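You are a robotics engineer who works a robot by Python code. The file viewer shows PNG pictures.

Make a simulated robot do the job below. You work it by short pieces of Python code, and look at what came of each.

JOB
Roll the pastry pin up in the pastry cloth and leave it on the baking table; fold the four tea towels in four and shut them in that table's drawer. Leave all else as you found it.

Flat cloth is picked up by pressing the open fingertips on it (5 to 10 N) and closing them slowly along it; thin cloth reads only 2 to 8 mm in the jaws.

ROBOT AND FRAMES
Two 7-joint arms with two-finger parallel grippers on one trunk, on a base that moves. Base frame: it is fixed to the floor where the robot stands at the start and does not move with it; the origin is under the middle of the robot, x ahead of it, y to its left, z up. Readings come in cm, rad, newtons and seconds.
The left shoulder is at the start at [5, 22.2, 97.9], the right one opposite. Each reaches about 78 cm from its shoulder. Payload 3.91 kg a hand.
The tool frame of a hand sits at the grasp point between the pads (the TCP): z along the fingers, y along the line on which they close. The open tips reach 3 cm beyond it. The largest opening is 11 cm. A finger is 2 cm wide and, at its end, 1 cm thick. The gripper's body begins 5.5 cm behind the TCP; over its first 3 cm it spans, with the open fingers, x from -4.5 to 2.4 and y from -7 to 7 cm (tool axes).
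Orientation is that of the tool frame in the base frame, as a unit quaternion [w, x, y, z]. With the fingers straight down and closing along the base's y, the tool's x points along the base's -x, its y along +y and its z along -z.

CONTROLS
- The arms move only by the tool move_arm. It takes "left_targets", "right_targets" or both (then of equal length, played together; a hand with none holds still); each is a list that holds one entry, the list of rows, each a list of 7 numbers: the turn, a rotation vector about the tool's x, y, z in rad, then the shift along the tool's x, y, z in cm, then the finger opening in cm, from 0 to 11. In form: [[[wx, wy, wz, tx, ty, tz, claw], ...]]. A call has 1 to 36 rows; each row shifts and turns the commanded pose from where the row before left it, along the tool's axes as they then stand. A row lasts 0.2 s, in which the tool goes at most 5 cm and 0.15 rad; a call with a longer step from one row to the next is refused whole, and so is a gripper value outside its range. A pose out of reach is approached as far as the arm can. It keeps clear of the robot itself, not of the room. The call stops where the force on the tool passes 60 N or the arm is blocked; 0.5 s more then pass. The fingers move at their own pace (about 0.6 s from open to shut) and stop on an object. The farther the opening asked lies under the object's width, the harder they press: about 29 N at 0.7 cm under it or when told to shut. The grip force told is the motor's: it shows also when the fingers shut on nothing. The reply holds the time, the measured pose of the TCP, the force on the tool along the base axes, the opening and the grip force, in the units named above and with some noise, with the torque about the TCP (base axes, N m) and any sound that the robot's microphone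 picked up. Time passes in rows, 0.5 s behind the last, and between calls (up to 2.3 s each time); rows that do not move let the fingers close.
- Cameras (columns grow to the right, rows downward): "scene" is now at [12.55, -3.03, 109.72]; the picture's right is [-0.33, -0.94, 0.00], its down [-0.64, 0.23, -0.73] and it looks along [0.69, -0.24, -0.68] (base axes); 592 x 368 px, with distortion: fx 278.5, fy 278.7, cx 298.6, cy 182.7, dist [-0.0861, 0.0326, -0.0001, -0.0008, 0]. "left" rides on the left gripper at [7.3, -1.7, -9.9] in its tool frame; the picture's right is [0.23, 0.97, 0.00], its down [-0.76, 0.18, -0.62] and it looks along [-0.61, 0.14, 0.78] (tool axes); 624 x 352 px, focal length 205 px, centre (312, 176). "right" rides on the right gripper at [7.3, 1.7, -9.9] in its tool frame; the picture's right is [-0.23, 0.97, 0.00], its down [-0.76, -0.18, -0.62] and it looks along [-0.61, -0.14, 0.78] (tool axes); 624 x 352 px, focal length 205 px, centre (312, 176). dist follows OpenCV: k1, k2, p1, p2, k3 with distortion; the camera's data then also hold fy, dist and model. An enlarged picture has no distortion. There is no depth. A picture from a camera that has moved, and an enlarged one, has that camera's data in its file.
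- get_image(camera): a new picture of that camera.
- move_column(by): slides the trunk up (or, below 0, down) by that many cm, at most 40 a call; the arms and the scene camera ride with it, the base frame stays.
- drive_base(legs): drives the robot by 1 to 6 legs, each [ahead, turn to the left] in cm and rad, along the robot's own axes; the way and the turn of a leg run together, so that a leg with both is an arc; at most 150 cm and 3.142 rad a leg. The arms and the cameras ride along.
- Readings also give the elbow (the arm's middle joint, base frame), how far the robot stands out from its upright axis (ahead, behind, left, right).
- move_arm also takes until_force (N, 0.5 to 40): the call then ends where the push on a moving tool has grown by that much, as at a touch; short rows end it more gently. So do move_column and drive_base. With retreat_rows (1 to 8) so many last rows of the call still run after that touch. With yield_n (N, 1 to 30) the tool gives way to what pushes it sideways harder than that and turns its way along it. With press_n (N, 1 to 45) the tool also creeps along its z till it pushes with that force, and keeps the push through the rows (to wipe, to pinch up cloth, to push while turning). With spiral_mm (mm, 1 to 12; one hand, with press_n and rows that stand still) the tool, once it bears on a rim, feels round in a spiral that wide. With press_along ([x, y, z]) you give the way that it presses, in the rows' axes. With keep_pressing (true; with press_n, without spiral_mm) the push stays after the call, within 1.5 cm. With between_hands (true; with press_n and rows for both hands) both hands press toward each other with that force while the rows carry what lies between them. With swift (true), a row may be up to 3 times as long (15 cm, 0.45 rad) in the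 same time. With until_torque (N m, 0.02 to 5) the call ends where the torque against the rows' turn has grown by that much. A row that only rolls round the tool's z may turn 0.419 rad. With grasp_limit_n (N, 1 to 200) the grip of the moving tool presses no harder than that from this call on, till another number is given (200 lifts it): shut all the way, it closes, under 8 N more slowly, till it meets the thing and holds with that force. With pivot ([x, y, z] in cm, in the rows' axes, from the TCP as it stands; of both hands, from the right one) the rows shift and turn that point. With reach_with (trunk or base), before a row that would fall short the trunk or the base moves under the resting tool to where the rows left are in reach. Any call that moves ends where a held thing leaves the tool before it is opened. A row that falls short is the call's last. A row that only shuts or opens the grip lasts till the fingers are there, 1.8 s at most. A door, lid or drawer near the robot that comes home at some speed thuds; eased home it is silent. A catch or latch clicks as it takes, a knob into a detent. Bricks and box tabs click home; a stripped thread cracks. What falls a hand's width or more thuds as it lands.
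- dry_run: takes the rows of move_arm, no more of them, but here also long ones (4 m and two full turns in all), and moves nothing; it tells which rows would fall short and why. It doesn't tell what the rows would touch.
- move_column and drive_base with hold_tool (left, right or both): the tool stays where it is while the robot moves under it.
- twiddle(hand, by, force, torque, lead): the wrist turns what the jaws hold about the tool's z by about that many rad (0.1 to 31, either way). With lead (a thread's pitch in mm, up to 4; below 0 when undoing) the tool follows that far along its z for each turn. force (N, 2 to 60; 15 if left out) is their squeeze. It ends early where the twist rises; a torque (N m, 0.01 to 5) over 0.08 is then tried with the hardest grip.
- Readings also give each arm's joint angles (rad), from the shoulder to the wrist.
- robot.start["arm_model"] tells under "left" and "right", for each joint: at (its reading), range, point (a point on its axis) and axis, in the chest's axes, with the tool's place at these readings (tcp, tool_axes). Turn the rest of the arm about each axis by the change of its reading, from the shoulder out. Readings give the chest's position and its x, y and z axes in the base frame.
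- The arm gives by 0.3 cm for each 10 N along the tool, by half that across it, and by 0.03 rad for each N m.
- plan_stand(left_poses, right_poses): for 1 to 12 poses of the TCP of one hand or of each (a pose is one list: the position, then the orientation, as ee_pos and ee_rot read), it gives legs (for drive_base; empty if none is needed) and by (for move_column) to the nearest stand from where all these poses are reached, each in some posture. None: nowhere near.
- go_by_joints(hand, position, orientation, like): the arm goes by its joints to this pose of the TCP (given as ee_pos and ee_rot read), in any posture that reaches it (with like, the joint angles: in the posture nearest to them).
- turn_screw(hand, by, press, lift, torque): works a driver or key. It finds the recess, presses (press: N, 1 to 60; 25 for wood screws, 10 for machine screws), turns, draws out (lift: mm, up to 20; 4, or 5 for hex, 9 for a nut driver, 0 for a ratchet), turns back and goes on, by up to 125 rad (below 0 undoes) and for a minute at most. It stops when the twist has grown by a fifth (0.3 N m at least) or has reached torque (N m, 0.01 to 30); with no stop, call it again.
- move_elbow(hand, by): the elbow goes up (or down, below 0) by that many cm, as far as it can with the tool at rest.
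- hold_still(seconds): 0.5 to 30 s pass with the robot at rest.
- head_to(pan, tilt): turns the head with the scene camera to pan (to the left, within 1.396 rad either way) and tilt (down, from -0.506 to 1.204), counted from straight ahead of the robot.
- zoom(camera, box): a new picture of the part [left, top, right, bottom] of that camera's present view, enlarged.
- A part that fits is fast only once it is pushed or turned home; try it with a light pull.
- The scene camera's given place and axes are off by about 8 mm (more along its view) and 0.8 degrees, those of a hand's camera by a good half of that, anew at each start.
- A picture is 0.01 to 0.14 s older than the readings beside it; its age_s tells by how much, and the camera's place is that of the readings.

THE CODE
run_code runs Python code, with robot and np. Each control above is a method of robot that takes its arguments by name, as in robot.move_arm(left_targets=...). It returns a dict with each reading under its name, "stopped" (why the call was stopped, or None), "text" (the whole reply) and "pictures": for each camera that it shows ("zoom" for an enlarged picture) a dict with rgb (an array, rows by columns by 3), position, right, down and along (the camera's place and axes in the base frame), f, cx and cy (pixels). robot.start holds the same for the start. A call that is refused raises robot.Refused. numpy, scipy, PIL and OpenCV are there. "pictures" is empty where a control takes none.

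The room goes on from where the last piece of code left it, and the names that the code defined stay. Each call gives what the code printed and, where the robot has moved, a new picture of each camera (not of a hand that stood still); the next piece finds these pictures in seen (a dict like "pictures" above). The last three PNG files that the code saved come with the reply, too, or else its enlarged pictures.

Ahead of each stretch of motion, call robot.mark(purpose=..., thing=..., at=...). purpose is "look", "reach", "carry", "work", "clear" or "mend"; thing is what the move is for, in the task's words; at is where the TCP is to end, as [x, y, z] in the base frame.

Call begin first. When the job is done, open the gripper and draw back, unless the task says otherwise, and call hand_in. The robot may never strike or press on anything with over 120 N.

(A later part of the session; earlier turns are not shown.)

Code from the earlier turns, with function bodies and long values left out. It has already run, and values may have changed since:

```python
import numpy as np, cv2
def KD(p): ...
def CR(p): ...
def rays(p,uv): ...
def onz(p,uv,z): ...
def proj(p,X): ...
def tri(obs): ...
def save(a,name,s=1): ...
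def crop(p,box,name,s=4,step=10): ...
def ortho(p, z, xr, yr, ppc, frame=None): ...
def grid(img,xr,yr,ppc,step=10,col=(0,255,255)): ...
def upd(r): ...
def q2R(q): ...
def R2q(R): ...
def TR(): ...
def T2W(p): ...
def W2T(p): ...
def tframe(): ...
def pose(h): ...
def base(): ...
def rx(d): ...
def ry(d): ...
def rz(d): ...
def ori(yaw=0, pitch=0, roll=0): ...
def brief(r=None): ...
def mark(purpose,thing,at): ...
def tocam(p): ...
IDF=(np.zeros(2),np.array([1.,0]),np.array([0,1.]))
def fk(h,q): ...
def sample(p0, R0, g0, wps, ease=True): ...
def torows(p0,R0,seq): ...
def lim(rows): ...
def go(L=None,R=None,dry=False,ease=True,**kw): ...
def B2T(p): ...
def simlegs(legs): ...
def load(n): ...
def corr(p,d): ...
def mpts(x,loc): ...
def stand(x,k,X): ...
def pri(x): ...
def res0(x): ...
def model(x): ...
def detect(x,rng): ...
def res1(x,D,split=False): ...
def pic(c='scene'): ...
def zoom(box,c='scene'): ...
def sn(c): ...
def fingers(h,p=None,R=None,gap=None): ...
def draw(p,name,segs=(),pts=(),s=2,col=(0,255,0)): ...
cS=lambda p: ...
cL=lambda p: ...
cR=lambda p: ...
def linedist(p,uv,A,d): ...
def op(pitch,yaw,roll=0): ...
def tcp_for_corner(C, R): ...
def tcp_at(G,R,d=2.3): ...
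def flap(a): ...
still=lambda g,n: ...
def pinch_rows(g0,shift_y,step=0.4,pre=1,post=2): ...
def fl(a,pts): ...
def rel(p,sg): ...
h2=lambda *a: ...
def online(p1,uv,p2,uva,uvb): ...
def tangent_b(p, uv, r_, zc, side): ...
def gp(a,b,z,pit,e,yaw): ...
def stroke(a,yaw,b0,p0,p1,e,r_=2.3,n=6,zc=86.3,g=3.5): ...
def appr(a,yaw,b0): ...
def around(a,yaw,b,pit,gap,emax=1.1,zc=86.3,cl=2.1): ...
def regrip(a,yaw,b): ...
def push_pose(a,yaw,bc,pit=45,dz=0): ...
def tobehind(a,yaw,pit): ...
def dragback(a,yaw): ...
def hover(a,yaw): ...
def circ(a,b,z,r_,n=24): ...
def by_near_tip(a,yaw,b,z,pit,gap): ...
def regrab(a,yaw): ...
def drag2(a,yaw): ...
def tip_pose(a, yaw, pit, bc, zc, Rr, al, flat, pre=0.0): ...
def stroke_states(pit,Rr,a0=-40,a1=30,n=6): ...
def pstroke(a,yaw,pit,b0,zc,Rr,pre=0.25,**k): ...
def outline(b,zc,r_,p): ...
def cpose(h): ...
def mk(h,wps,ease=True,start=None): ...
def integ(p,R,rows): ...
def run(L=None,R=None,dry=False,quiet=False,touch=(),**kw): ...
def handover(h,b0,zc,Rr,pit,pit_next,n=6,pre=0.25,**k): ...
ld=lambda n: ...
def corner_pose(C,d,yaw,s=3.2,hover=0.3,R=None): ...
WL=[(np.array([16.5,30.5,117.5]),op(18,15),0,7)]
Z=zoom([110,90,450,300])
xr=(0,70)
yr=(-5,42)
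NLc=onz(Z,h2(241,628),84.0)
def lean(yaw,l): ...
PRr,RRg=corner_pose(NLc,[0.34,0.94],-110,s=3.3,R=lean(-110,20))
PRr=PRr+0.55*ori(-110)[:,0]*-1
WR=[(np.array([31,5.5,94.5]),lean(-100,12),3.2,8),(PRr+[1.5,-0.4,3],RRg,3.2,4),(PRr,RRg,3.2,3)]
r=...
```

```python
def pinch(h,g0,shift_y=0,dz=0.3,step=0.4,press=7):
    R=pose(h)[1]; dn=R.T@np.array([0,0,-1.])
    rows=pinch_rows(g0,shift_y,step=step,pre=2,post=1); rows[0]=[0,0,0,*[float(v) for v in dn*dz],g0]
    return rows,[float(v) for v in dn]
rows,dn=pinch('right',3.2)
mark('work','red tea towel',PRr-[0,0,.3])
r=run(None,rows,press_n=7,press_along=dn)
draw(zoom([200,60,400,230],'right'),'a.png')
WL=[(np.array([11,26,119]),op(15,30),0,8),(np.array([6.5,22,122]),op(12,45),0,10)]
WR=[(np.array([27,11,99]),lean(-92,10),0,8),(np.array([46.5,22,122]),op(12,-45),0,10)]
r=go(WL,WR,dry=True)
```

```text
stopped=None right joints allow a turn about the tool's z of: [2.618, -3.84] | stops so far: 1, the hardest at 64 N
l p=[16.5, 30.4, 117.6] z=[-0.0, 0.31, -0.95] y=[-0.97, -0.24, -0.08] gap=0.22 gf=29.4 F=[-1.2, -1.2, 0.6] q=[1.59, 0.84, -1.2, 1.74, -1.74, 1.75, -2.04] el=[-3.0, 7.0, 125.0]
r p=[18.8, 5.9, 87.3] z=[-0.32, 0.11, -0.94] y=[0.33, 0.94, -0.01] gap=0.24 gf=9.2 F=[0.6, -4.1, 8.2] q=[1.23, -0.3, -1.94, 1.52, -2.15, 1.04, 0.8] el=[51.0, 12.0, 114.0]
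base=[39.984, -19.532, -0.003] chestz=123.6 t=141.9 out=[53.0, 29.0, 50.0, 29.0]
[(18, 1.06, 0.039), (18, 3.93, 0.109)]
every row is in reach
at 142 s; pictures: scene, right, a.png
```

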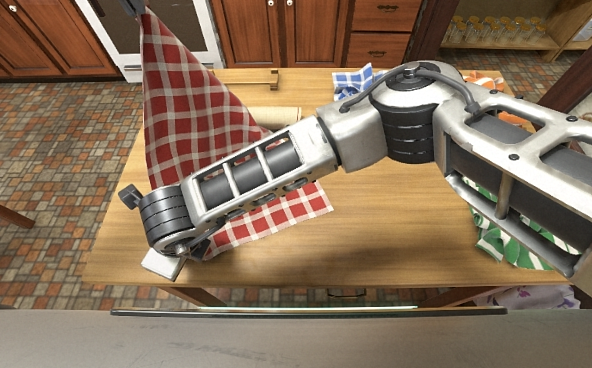

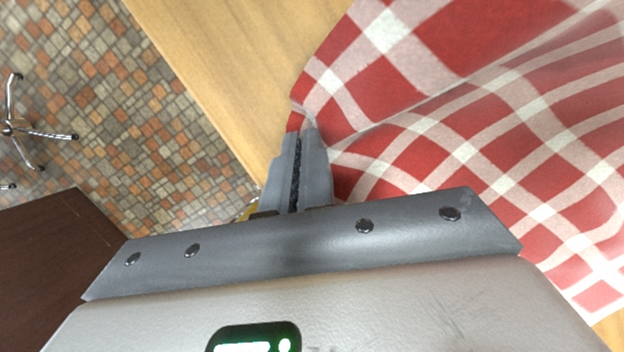

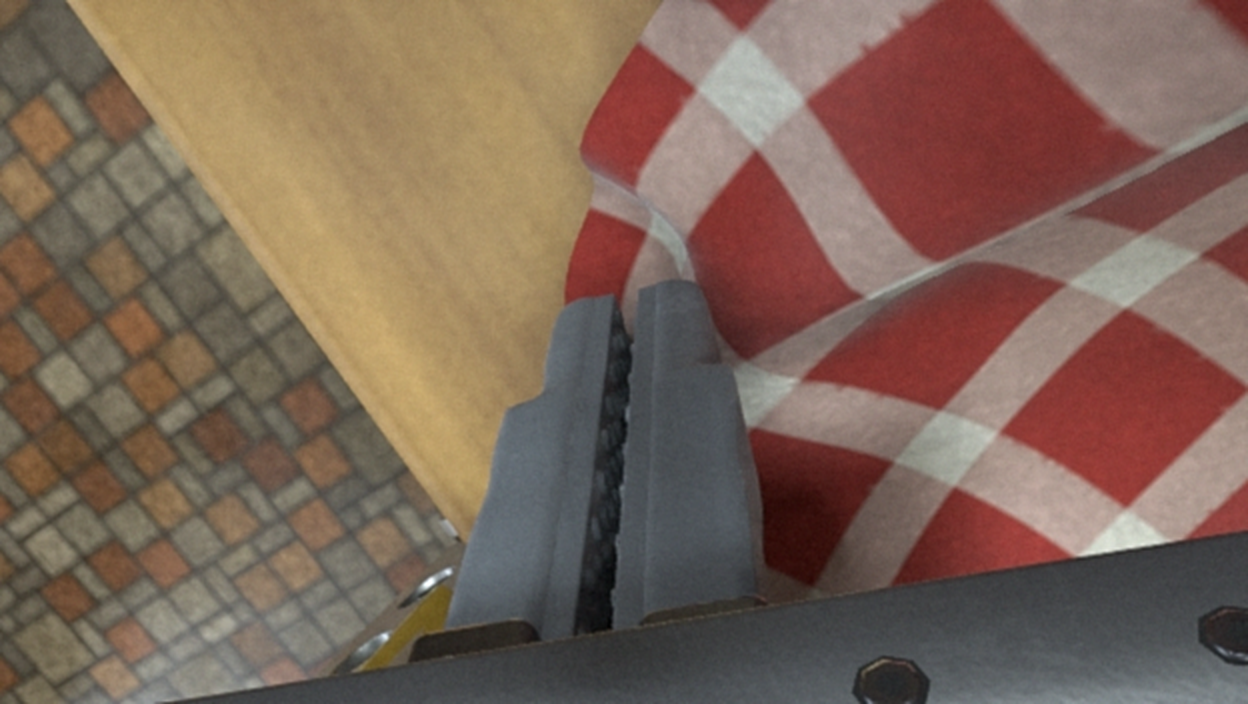

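```python
def G2(h,a,b,z,pit,yaw=None):
    R=op(pit,(45 if h=='left' else -45) if yaw is None else yaw); return np.array([a,b,z])-R[:,2]*3,R
AC=26.5; HW=20.3
def both(pts,hw=None):
    hw=HW if hw is None else hw
    return [(*G2('left',AC-hw,b,z,p),0,n) for b,z,p,n in pts],[(*G2('right',AC+hw,b,z,p),0,n) for b,z,p,n in pts]
L1,R1=both([(13,118,5,10)])
WL=[(np.array([11.5,24,119]),op(12,30),0,8)]+L1
WR=[(np.array([27,9,99]),lean(-92,10),0,8)]+R1
L2,R2=both([(15,112,5,3),(24,102,5,5),(20,94,5,3),(12,85.5,0,5)])
r=go(WL+L2,WR+R2,dry=True)
```

```text
[(34, 3.29, 0.041), (34, 3.98, 0.115)]
every row is in reach
at 142 s; pictures: scene
```

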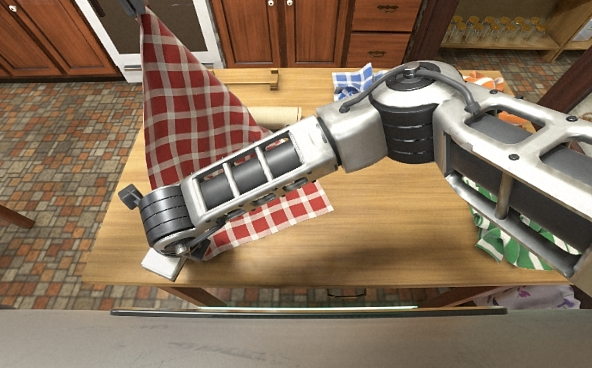

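```python
mark('work','red tea towel',WR[-1][0])
r=go(WL,WR)
draw(pic('scene'),'a.png'); draw(pic('left'),'b.png'); draw(pic('right'),'c.png')
```

```text
stopped=None left joints allow a turn about the tool's z of: [1.396, -4.538] | right joints allow a turn about the tool's z of: [4.363, -2.269] | stops so far: 1, the hardest at 64 N
l p=[6.2, 12.7, 120.9] z=[-0.0, 0.09, -1.0] y=[-0.71, -0.7, -0.06] gap=0.22 gf=28.9 F=[0.7, -0.7, 0.9] q=[1.73, 1.37, -1.12, 2.11, -1.27, 2.0, -1.55] el=[-11.0, -7.0, 126.0]
r p=[46.8, 12.5, 120.7] z=[0.0, 0.09, -1.0] y=[-0.71, 0.71, 0.06] gap=0.22 gf=8.7 F=[-1.0, -2.2, -1.5] q=[1.91, 0.51, -1.34, 2.06, -1.2, 1.78, -0.74] el=[75.0, 11.0, 133.0]
base=[39.984, -19.532, -0.003] chestz=123.6 t=146.0 out=[37.0, 29.0, 58.0, 41.0]
at 147 s; pictures: scene, right, left, a.png, b.png, c.png
```

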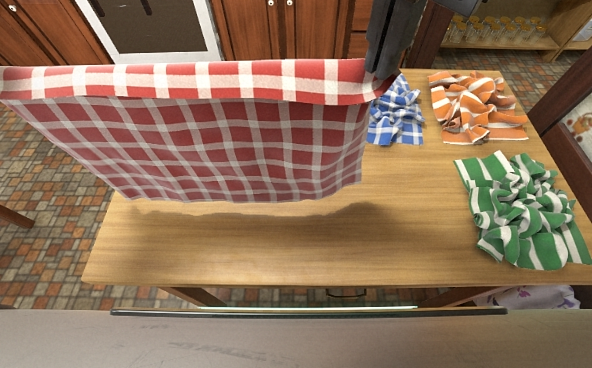

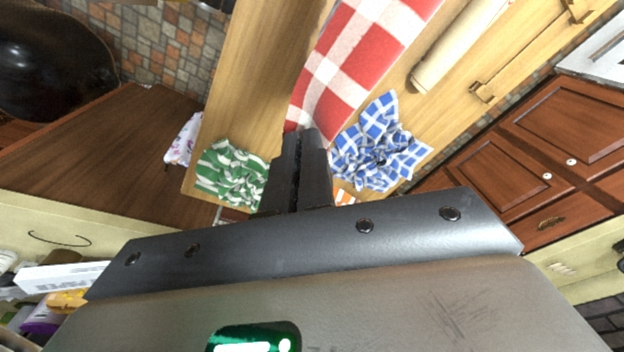

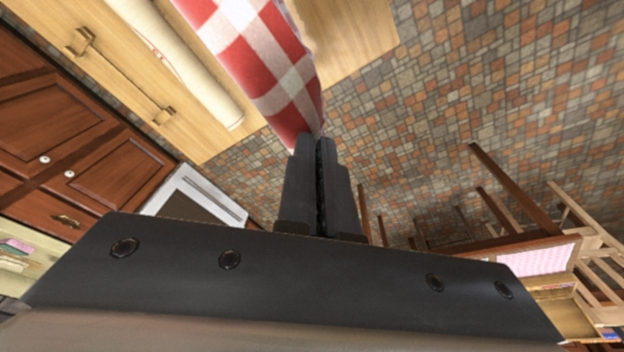

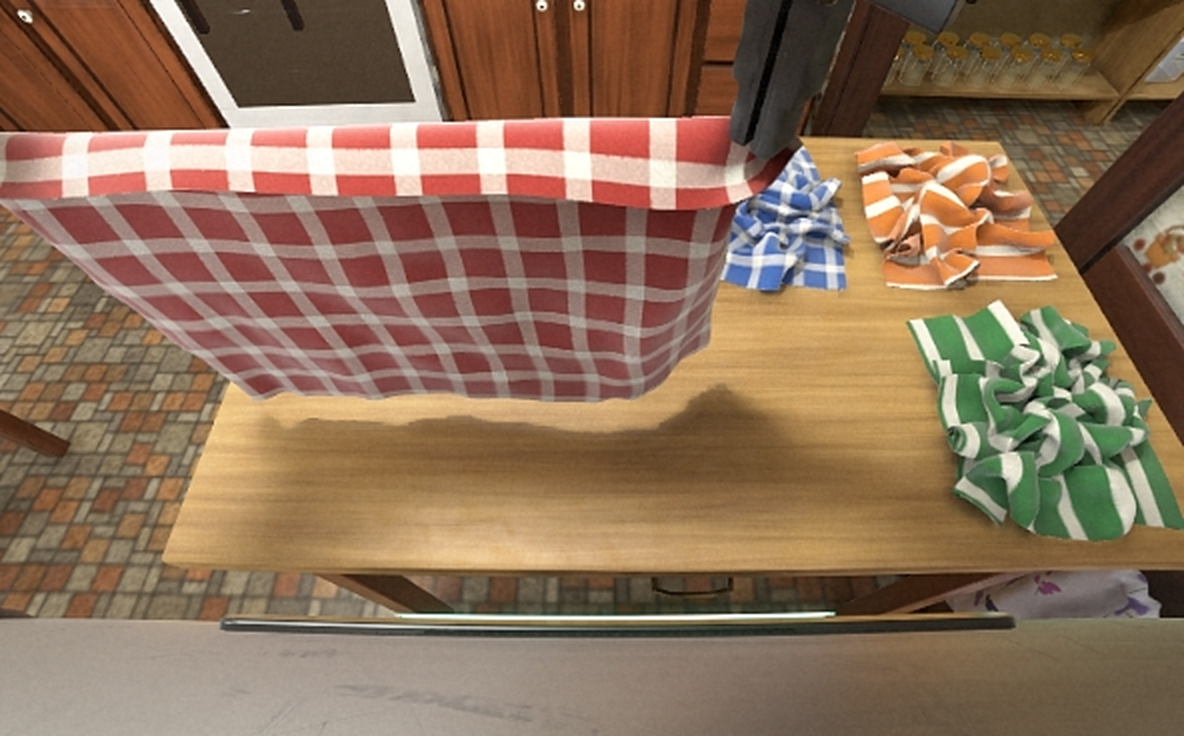

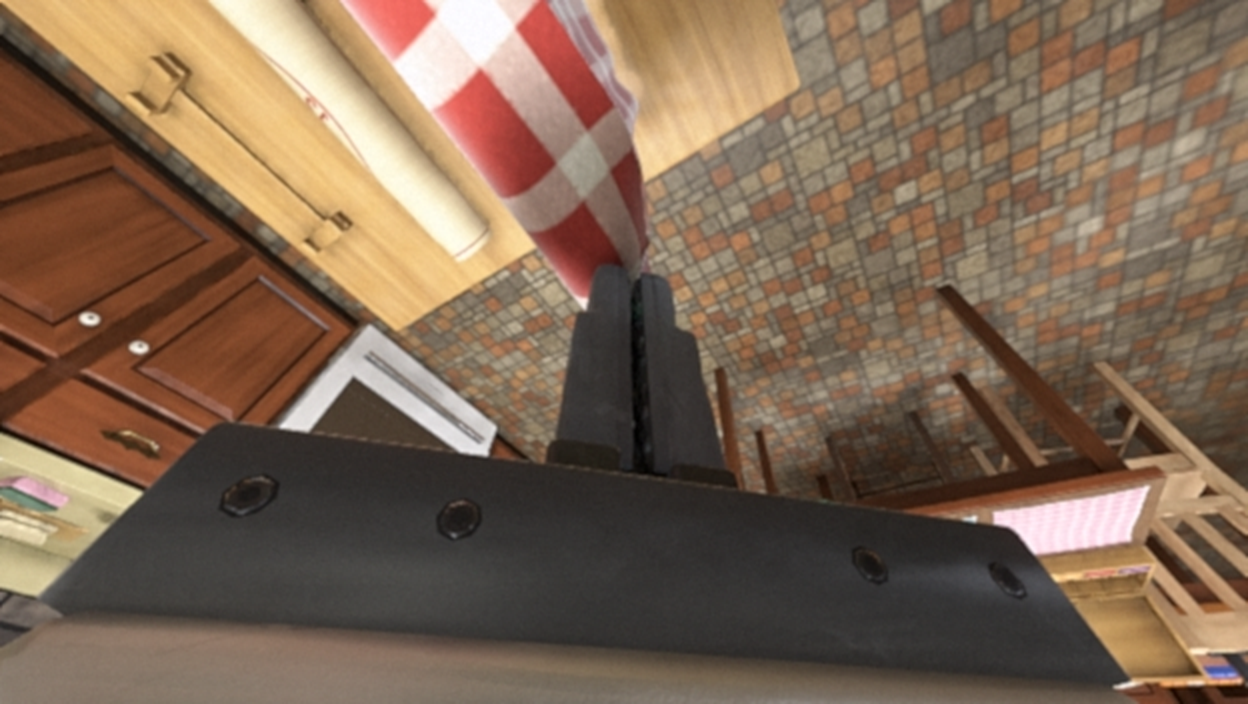

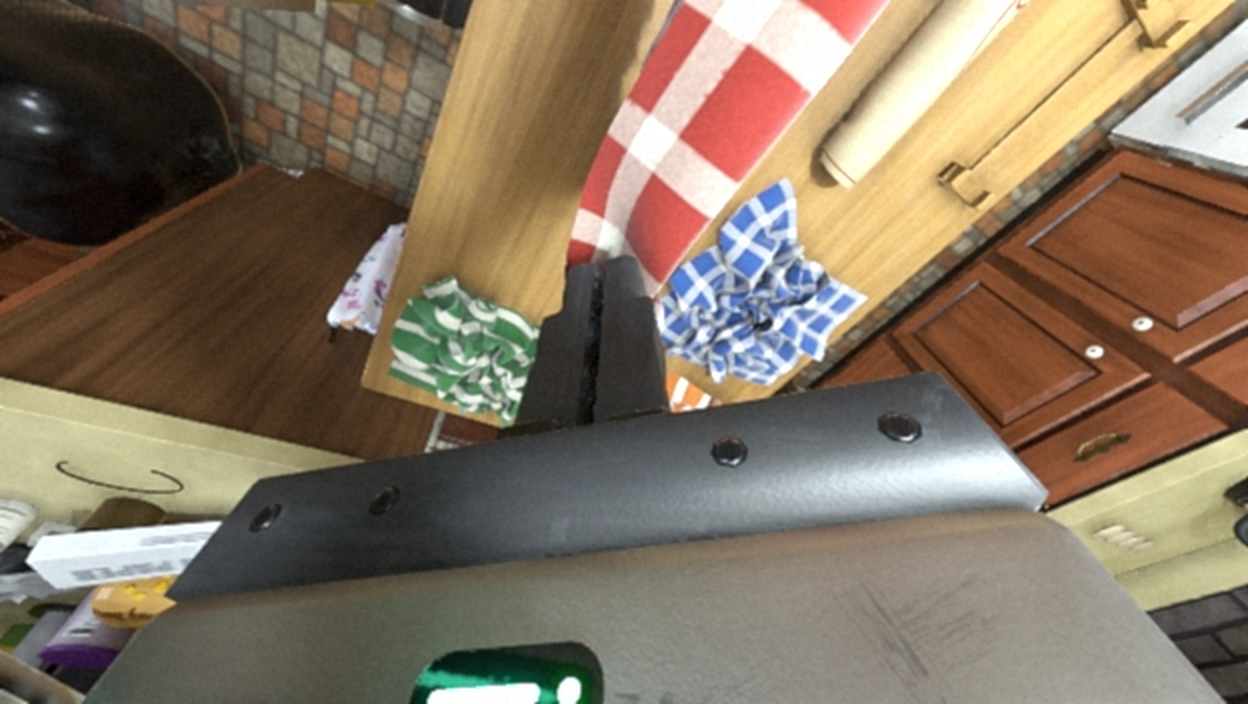

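```python
WL,WR=both([(8,115,8,5),(9.5,110.5,5,3),(17,105,3,4),(24,100.5,3,4)])
r=go(WL,WR,dry=True)
if 'every row' in r['text']:
    mark('work','red tea towel',WR[-1][0])
    r=go(WL,WR)
    Z=zoom([70,70,380,290]); xr=(-5,60);yr=(-2,42)
    draw(Z,'b.png'); save(grid(ortho(Z,84.0,xr,yr,18,IDF),xr,yr,18,5),'a.png')
```

```text
[(16, 2.62, 0.02), (16, 2.62, 0.02)]
every row is in reach
stopped=None left joints allow a turn about the tool's z of: [1.222, -4.712] | right joints allow a turn about the tool's z of: [4.014, -1.92] | stops so far: 1, the hardest at 64 N
l p=[6.2, 23.9, 103.4] z=[0.0, 0.05, -1.0] y=[-0.7, -0.71, -0.04] gap=0.22 gf=29.3 F=[-0.1, -2.1, 0.2] q=[1.4, 1.18, -1.4, 1.82, -1.66, 1.56, -1.72] el=[-9.0, -2.0, 122.0]
r p=[46.8, 23.8, 103.4] z=[0.0, 0.05, -1.0] y=[-0.71, 0.71, 0.04] gap=0.22 gf=9.3 F=[-0.7, -2.4, 0.4] q=[1.58, 0.48, -1.62, 1.77, -1.62, 1.51, -1.06] el=[74.0, 13.0, 124.0]
base=[39.984, -19.532, -0.003] chestz=123.6 t=152.1 out=[49.0, 29.0, 56.0, 40.0]
at 152 s; pictures: scene, right, left, b.png, a.png
```

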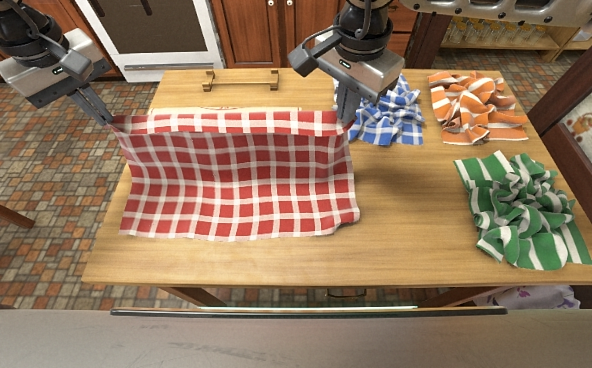

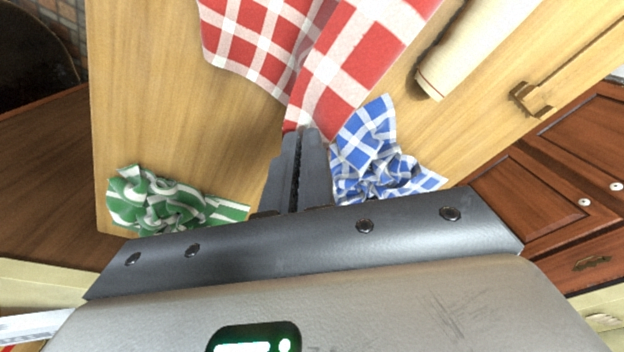

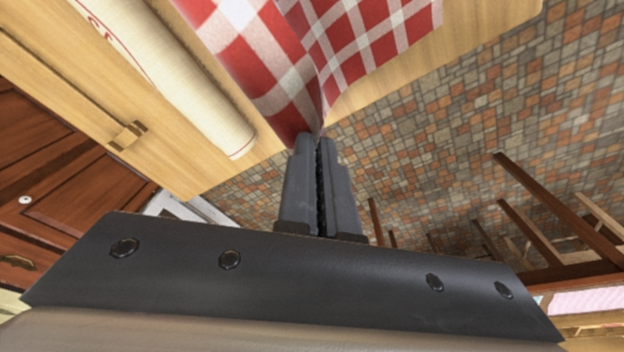

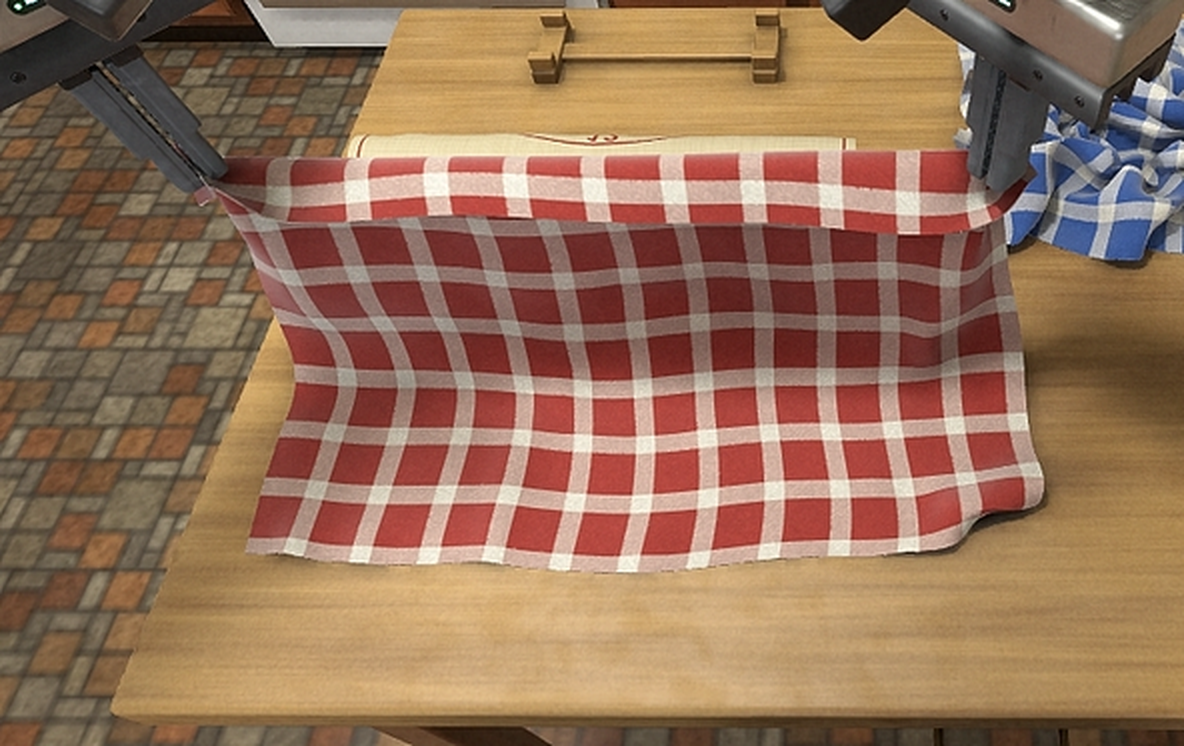

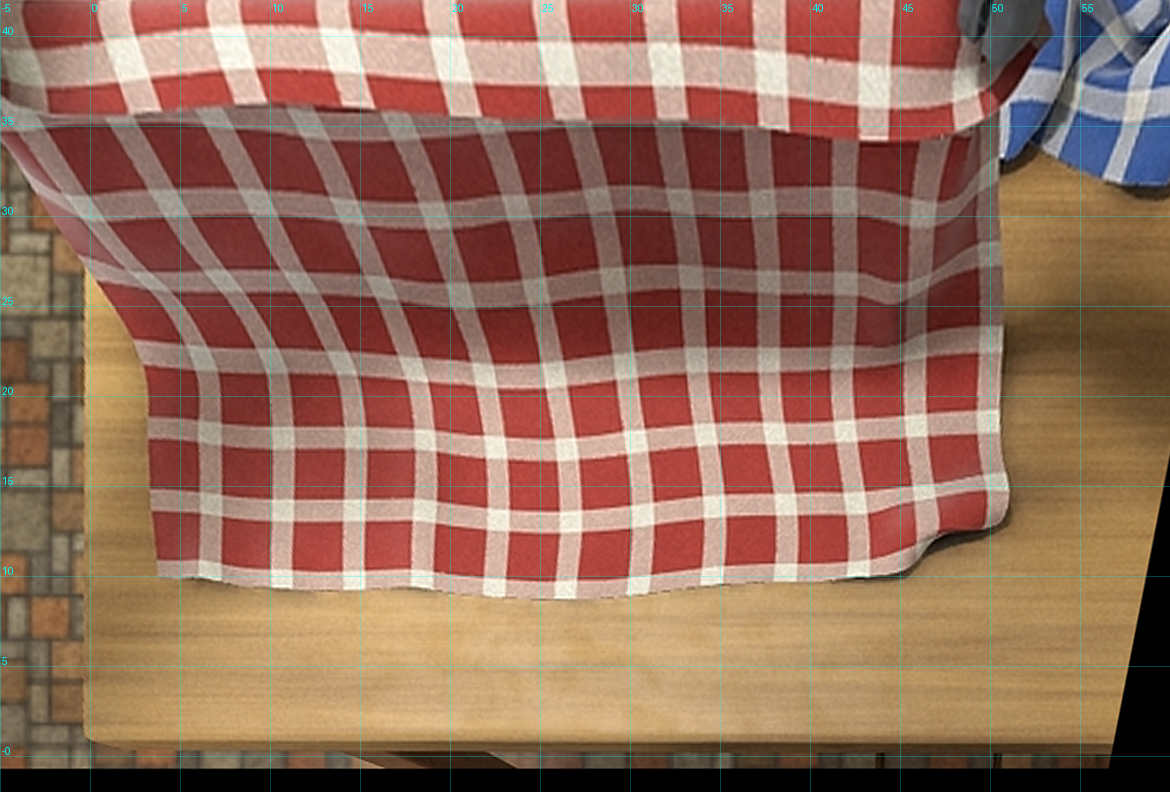

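```python
WL,WR=both([(33.5,100.5,8,5)])
mark('work','red tea towel',WR[-1][0])
r=go(WL,WR)
Z=zoom([70,70,380,290]); xr=(-5,60);yr=(-2,42)
draw(Z,'b.png'); save(grid(ortho(Z,84.0,xr,yr,18,IDF),xr,yr,18,5),'a.png')
```

```text
stopped=None left joints allow a turn about the tool's z of: [1.047, -4.887] | right joints allow a turn about the tool's z of: [4.363, -1.571] | stops so far: 1, the hardest at 64 N
l p=[6.3, 33.1, 103.5] z=[-0.0, 0.14, -0.99] y=[-0.71, -0.7, -0.1] gap=0.22 gf=29.4 F=[-1.0, -1.9, 0.4] q=[1.41, 0.95, -1.38, 1.46, -1.73, 1.5, -1.87] el=[-5.0, 4.0, 121.0]
r p=[46.8, 33.2, 103.5] z=[0.0, 0.13, -0.99] y=[-0.71, 0.7, 0.09] gap=0.22 gf=8.7 F=[-0.0, -3.0, -1.5] q=[1.57, 0.36, -1.62, 1.39, -1.68, 1.46, -1.31] el=[71.0, 14.0, 124.0]
base=[39.984, -19.532, -0.003] chestz=123.6 t=154.0 out=[57.0, 29.0, 52.0, 37.0]
at 154 s; pictures: scene, right, left, b.png, a.png
```

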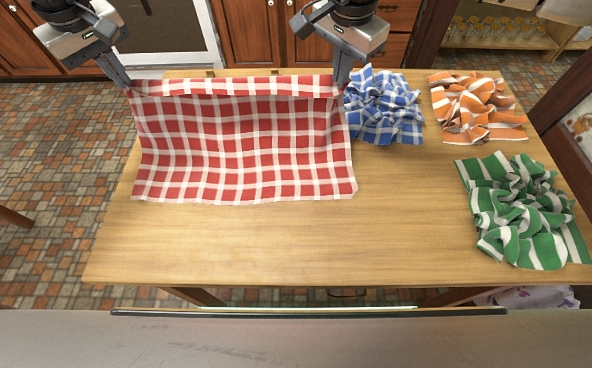

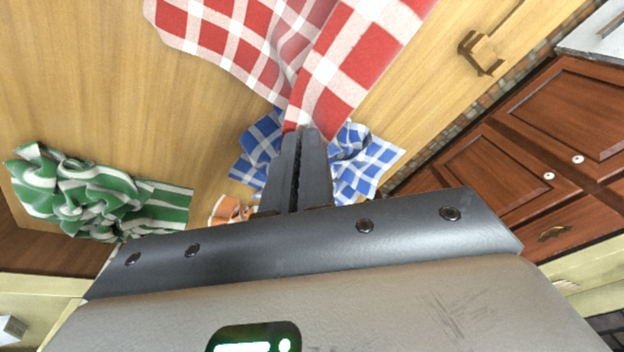

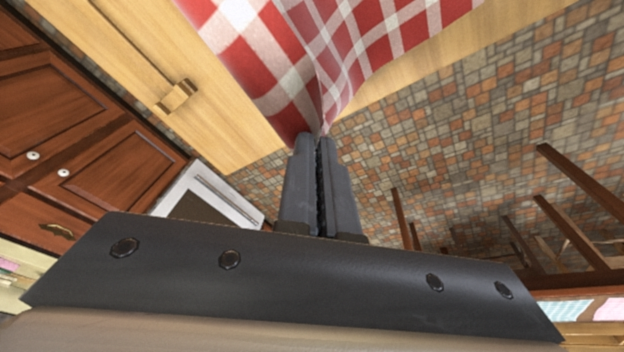

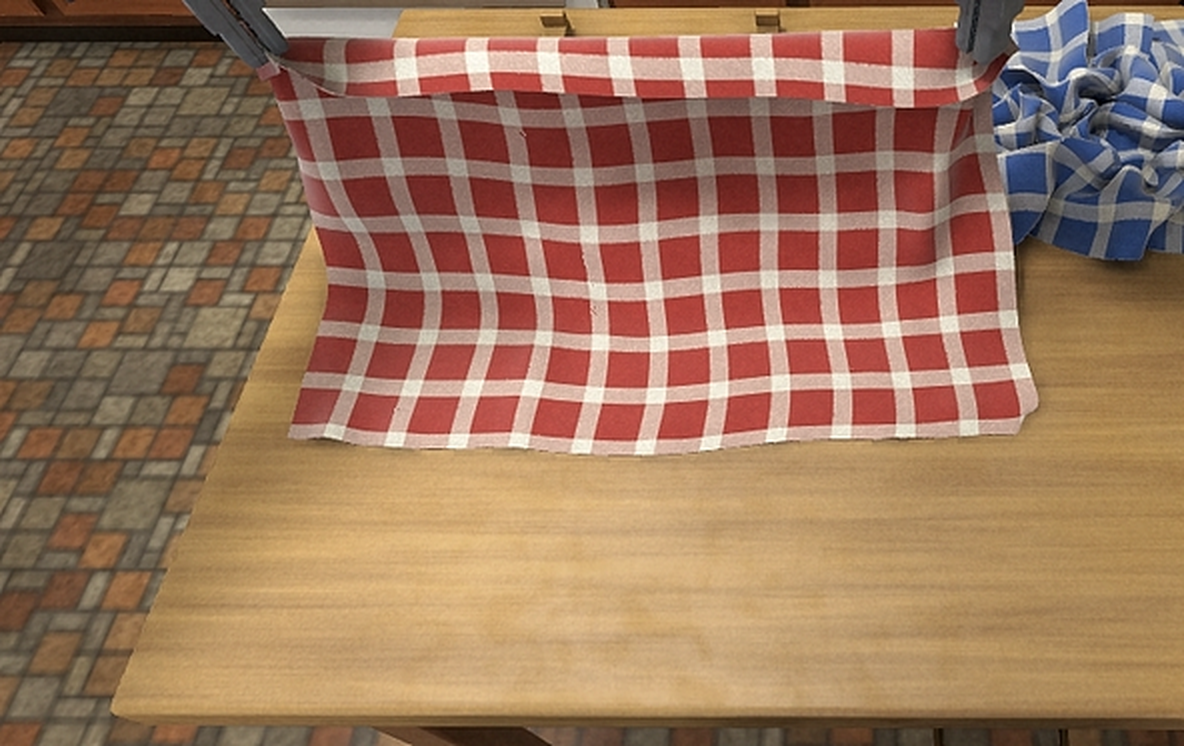

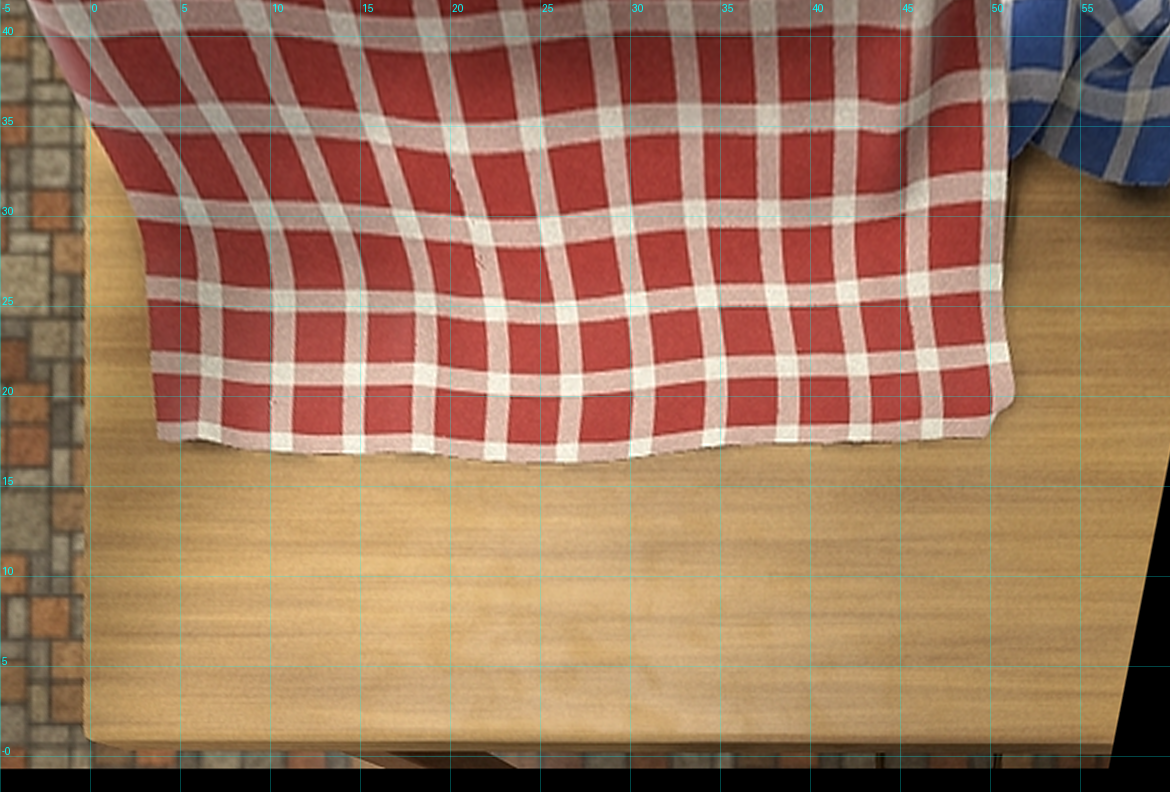

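```python
AC=27.2
WL,WR=both([(25.5,96.5,3,5),(21.3,88.5,0,4),(21.0,84.7,0,3)])
mark('work','red tea towel',WR[-1][0])
r=go(WL,WR)
Z=zoom([80,90,380,250]); xr=(-5,60);yr=(5,42)
draw(Z,'b.png'); save(grid(ortho(Z,84.2,xr,yr,18,IDF),xr,yr,18,5),'a.png')
```

```text
stopped=None left joints allow a turn about the tool's z of: [1.222, -4.712] | right joints allow a turn about the tool's z of: [4.712, -1.92] | stops so far: 1, the hardest at 64 N
l p=[6.9, 21.0, 87.6] z=[0.0, 0.01, -1.0] y=[-0.71, -0.7, -0.01] gap=0.22 gf=29.3 F=[0.1, -1.8, 2.3] q=[1.11, 1.12, -1.55, 1.75, -1.85, 1.21, -1.68] el=[-8.0, -1.0, 117.0]
r p=[47.5, 21.0, 87.8] z=[-0.0, 0.01, -1.0] y=[-0.71, 0.71, 0.01] gap=0.22 gf=8.6 F=[-1.2, -0.5, 2.6] q=[1.3, 0.46, -1.8, 1.7, -1.87, 1.26, -1.04] el=[73.0, 12.0, 116.0]
base=[39.984, -19.532, -0.003] chestz=123.6 t=157.2 out=[46.0, 29.0, 54.0, 40.0]
at 157 s; pictures: scene, right, left, b.png, a.png
```

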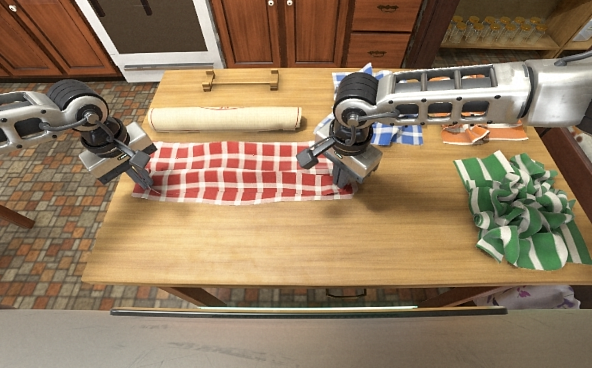

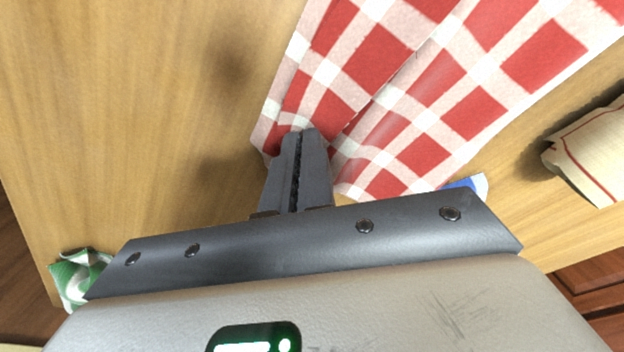

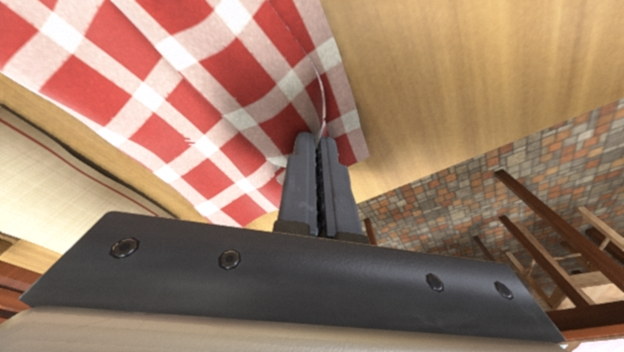

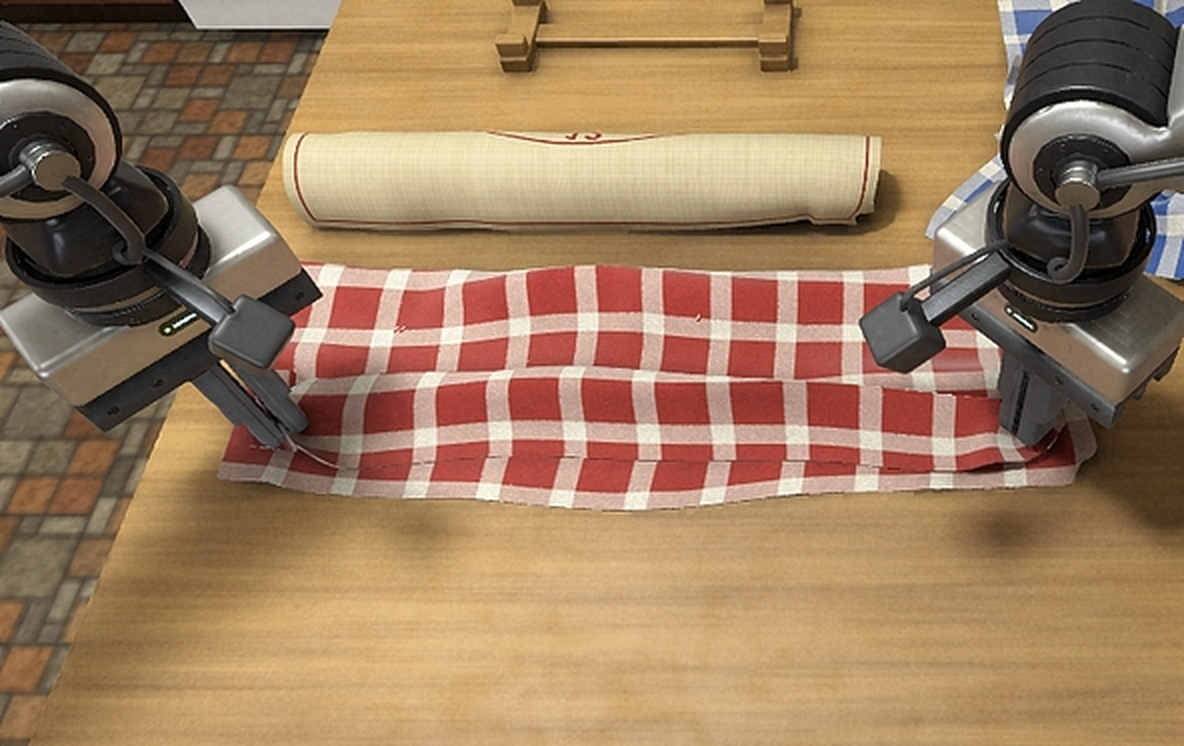

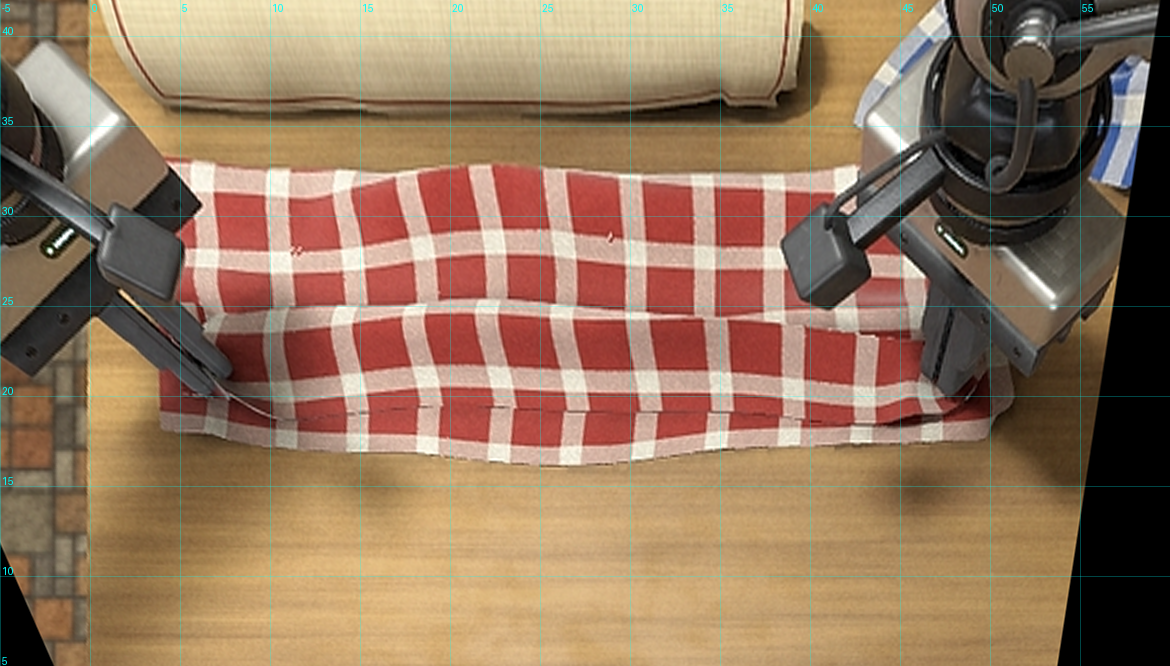

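```python
def release(h,shift,gap=3.4,up=5):
    p,R=pose(h); out=R[:,1]*(1 if h=='left' else -1); out=np.array([out[0],out[1],0]); out/=np.linalg.norm(out)
    p1=p+shift
    return [(p1,R,0,2),(p1+out*gap/2,R,gap,3),(p1+out*gap/2+[0,0,up],R,gap,3)]
WL=release('left',[0,-1.1,0.1]);WR=release('right',[0,-1.1,0])
mark('clear','red tea towel',WR[-1][0])
r=go(WL,WR)
Z=zoom([80,100,380,260]); xr=(-5,60);yr=(5,42)
draw(Z,'b.png'); save(grid(ortho(Z,84.2,xr,yr,18,IDF),xr,yr,18,5),'a.png')
```

```text
stopped=None left joints allow a turn about the tool's z of: [1.222, -4.712] | right joints allow a turn about the tool's z of: [4.363, -2.094] | stops so far: 1, the hardest at 64 N
l p=[5.7, 18.8, 92.7] z=[0.0, 0.0, -1.0] y=[-0.7, -0.71, -0.0] gap=3.34 gf=0.1 F=[-1.6, -2.3, 0.3] q=[1.16, 1.25, -1.5, 1.91, -1.8, 1.32, -1.68] el=[-10.0, -4.0, 119.0]
r p=[48.7, 18.7, 92.8] z=[0.0, 0.0, -1.0] y=[-0.71, 0.71, 0.0] gap=3.43 gf=0.1 F=[-0.8, -0.4, -1.0] q=[1.39, 0.55, -1.76, 1.89, -1.82, 1.36, -0.97] el=[76.0, 11.0, 118.0]
base=[39.984, -19.532, -0.003] chestz=123.6 t=159.3 out=[44.0, 29.0, 56.0, 42.0]
at 159 s; pictures: scene, right, left, b.png, a.png
```

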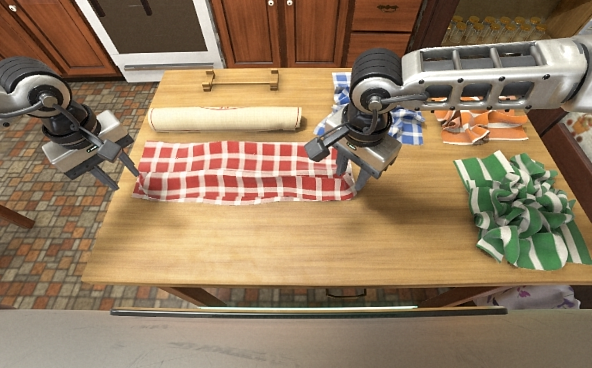

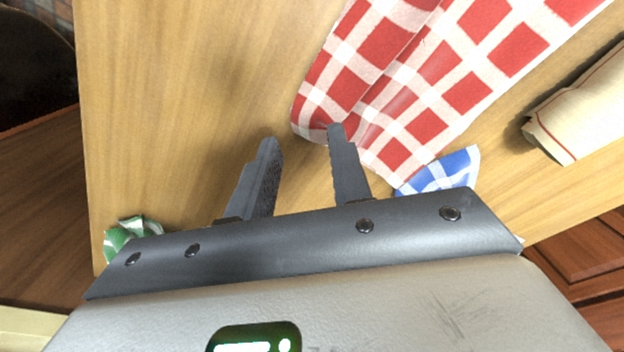

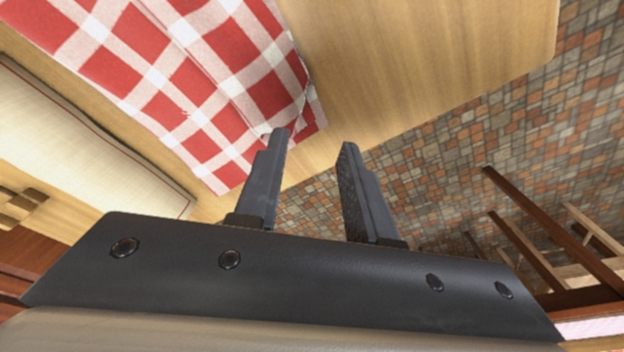

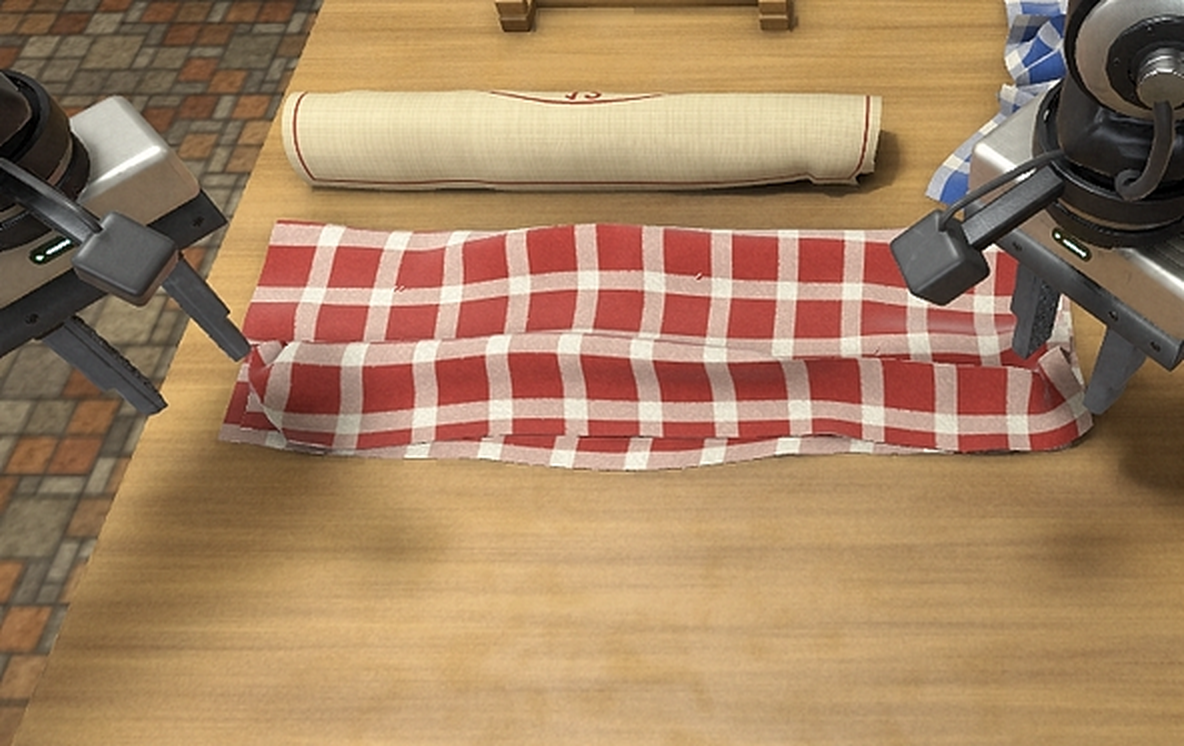

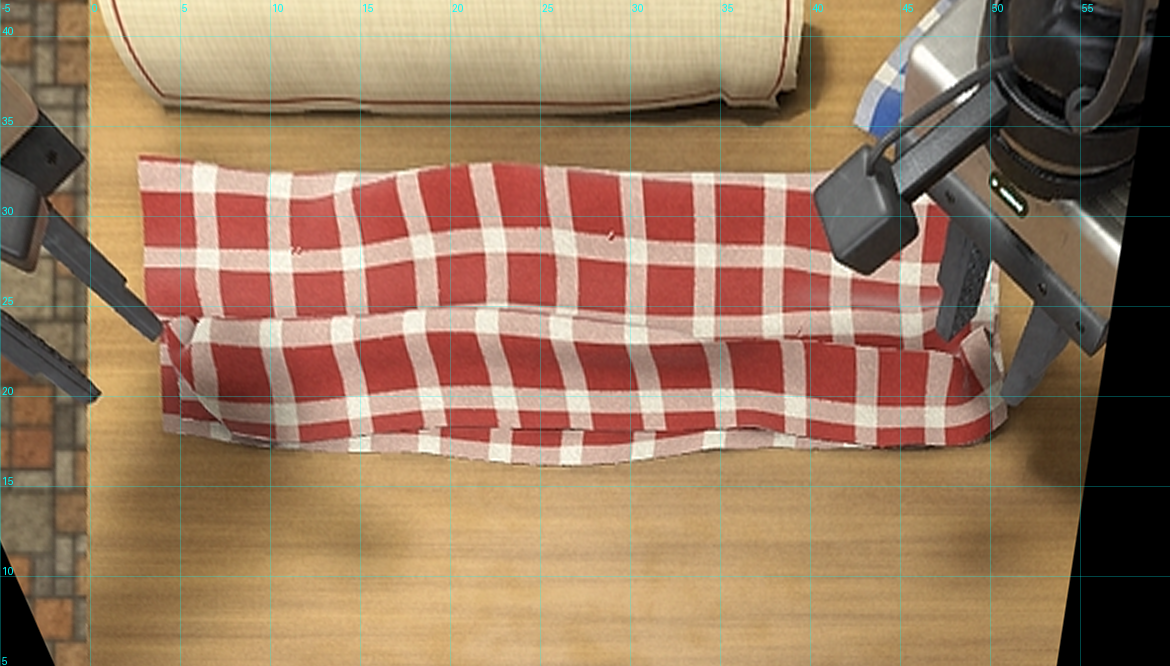

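```python
zl=zoom([130,20,350,210],'left'); zr_=zoom([270,20,490,210],'right'); draw(zl,'a.png'); draw(zr_,'b.png')
ims=[ld(n)['rgb'] for n in('117_right','155_right','162_right','168_right')]
save(np.vstack([np.hstack(ims[:2]),np.hstack(ims[2:])]),'c.png')
```

```text
at 159 s; pictures: a.png, b.png, c.png
```

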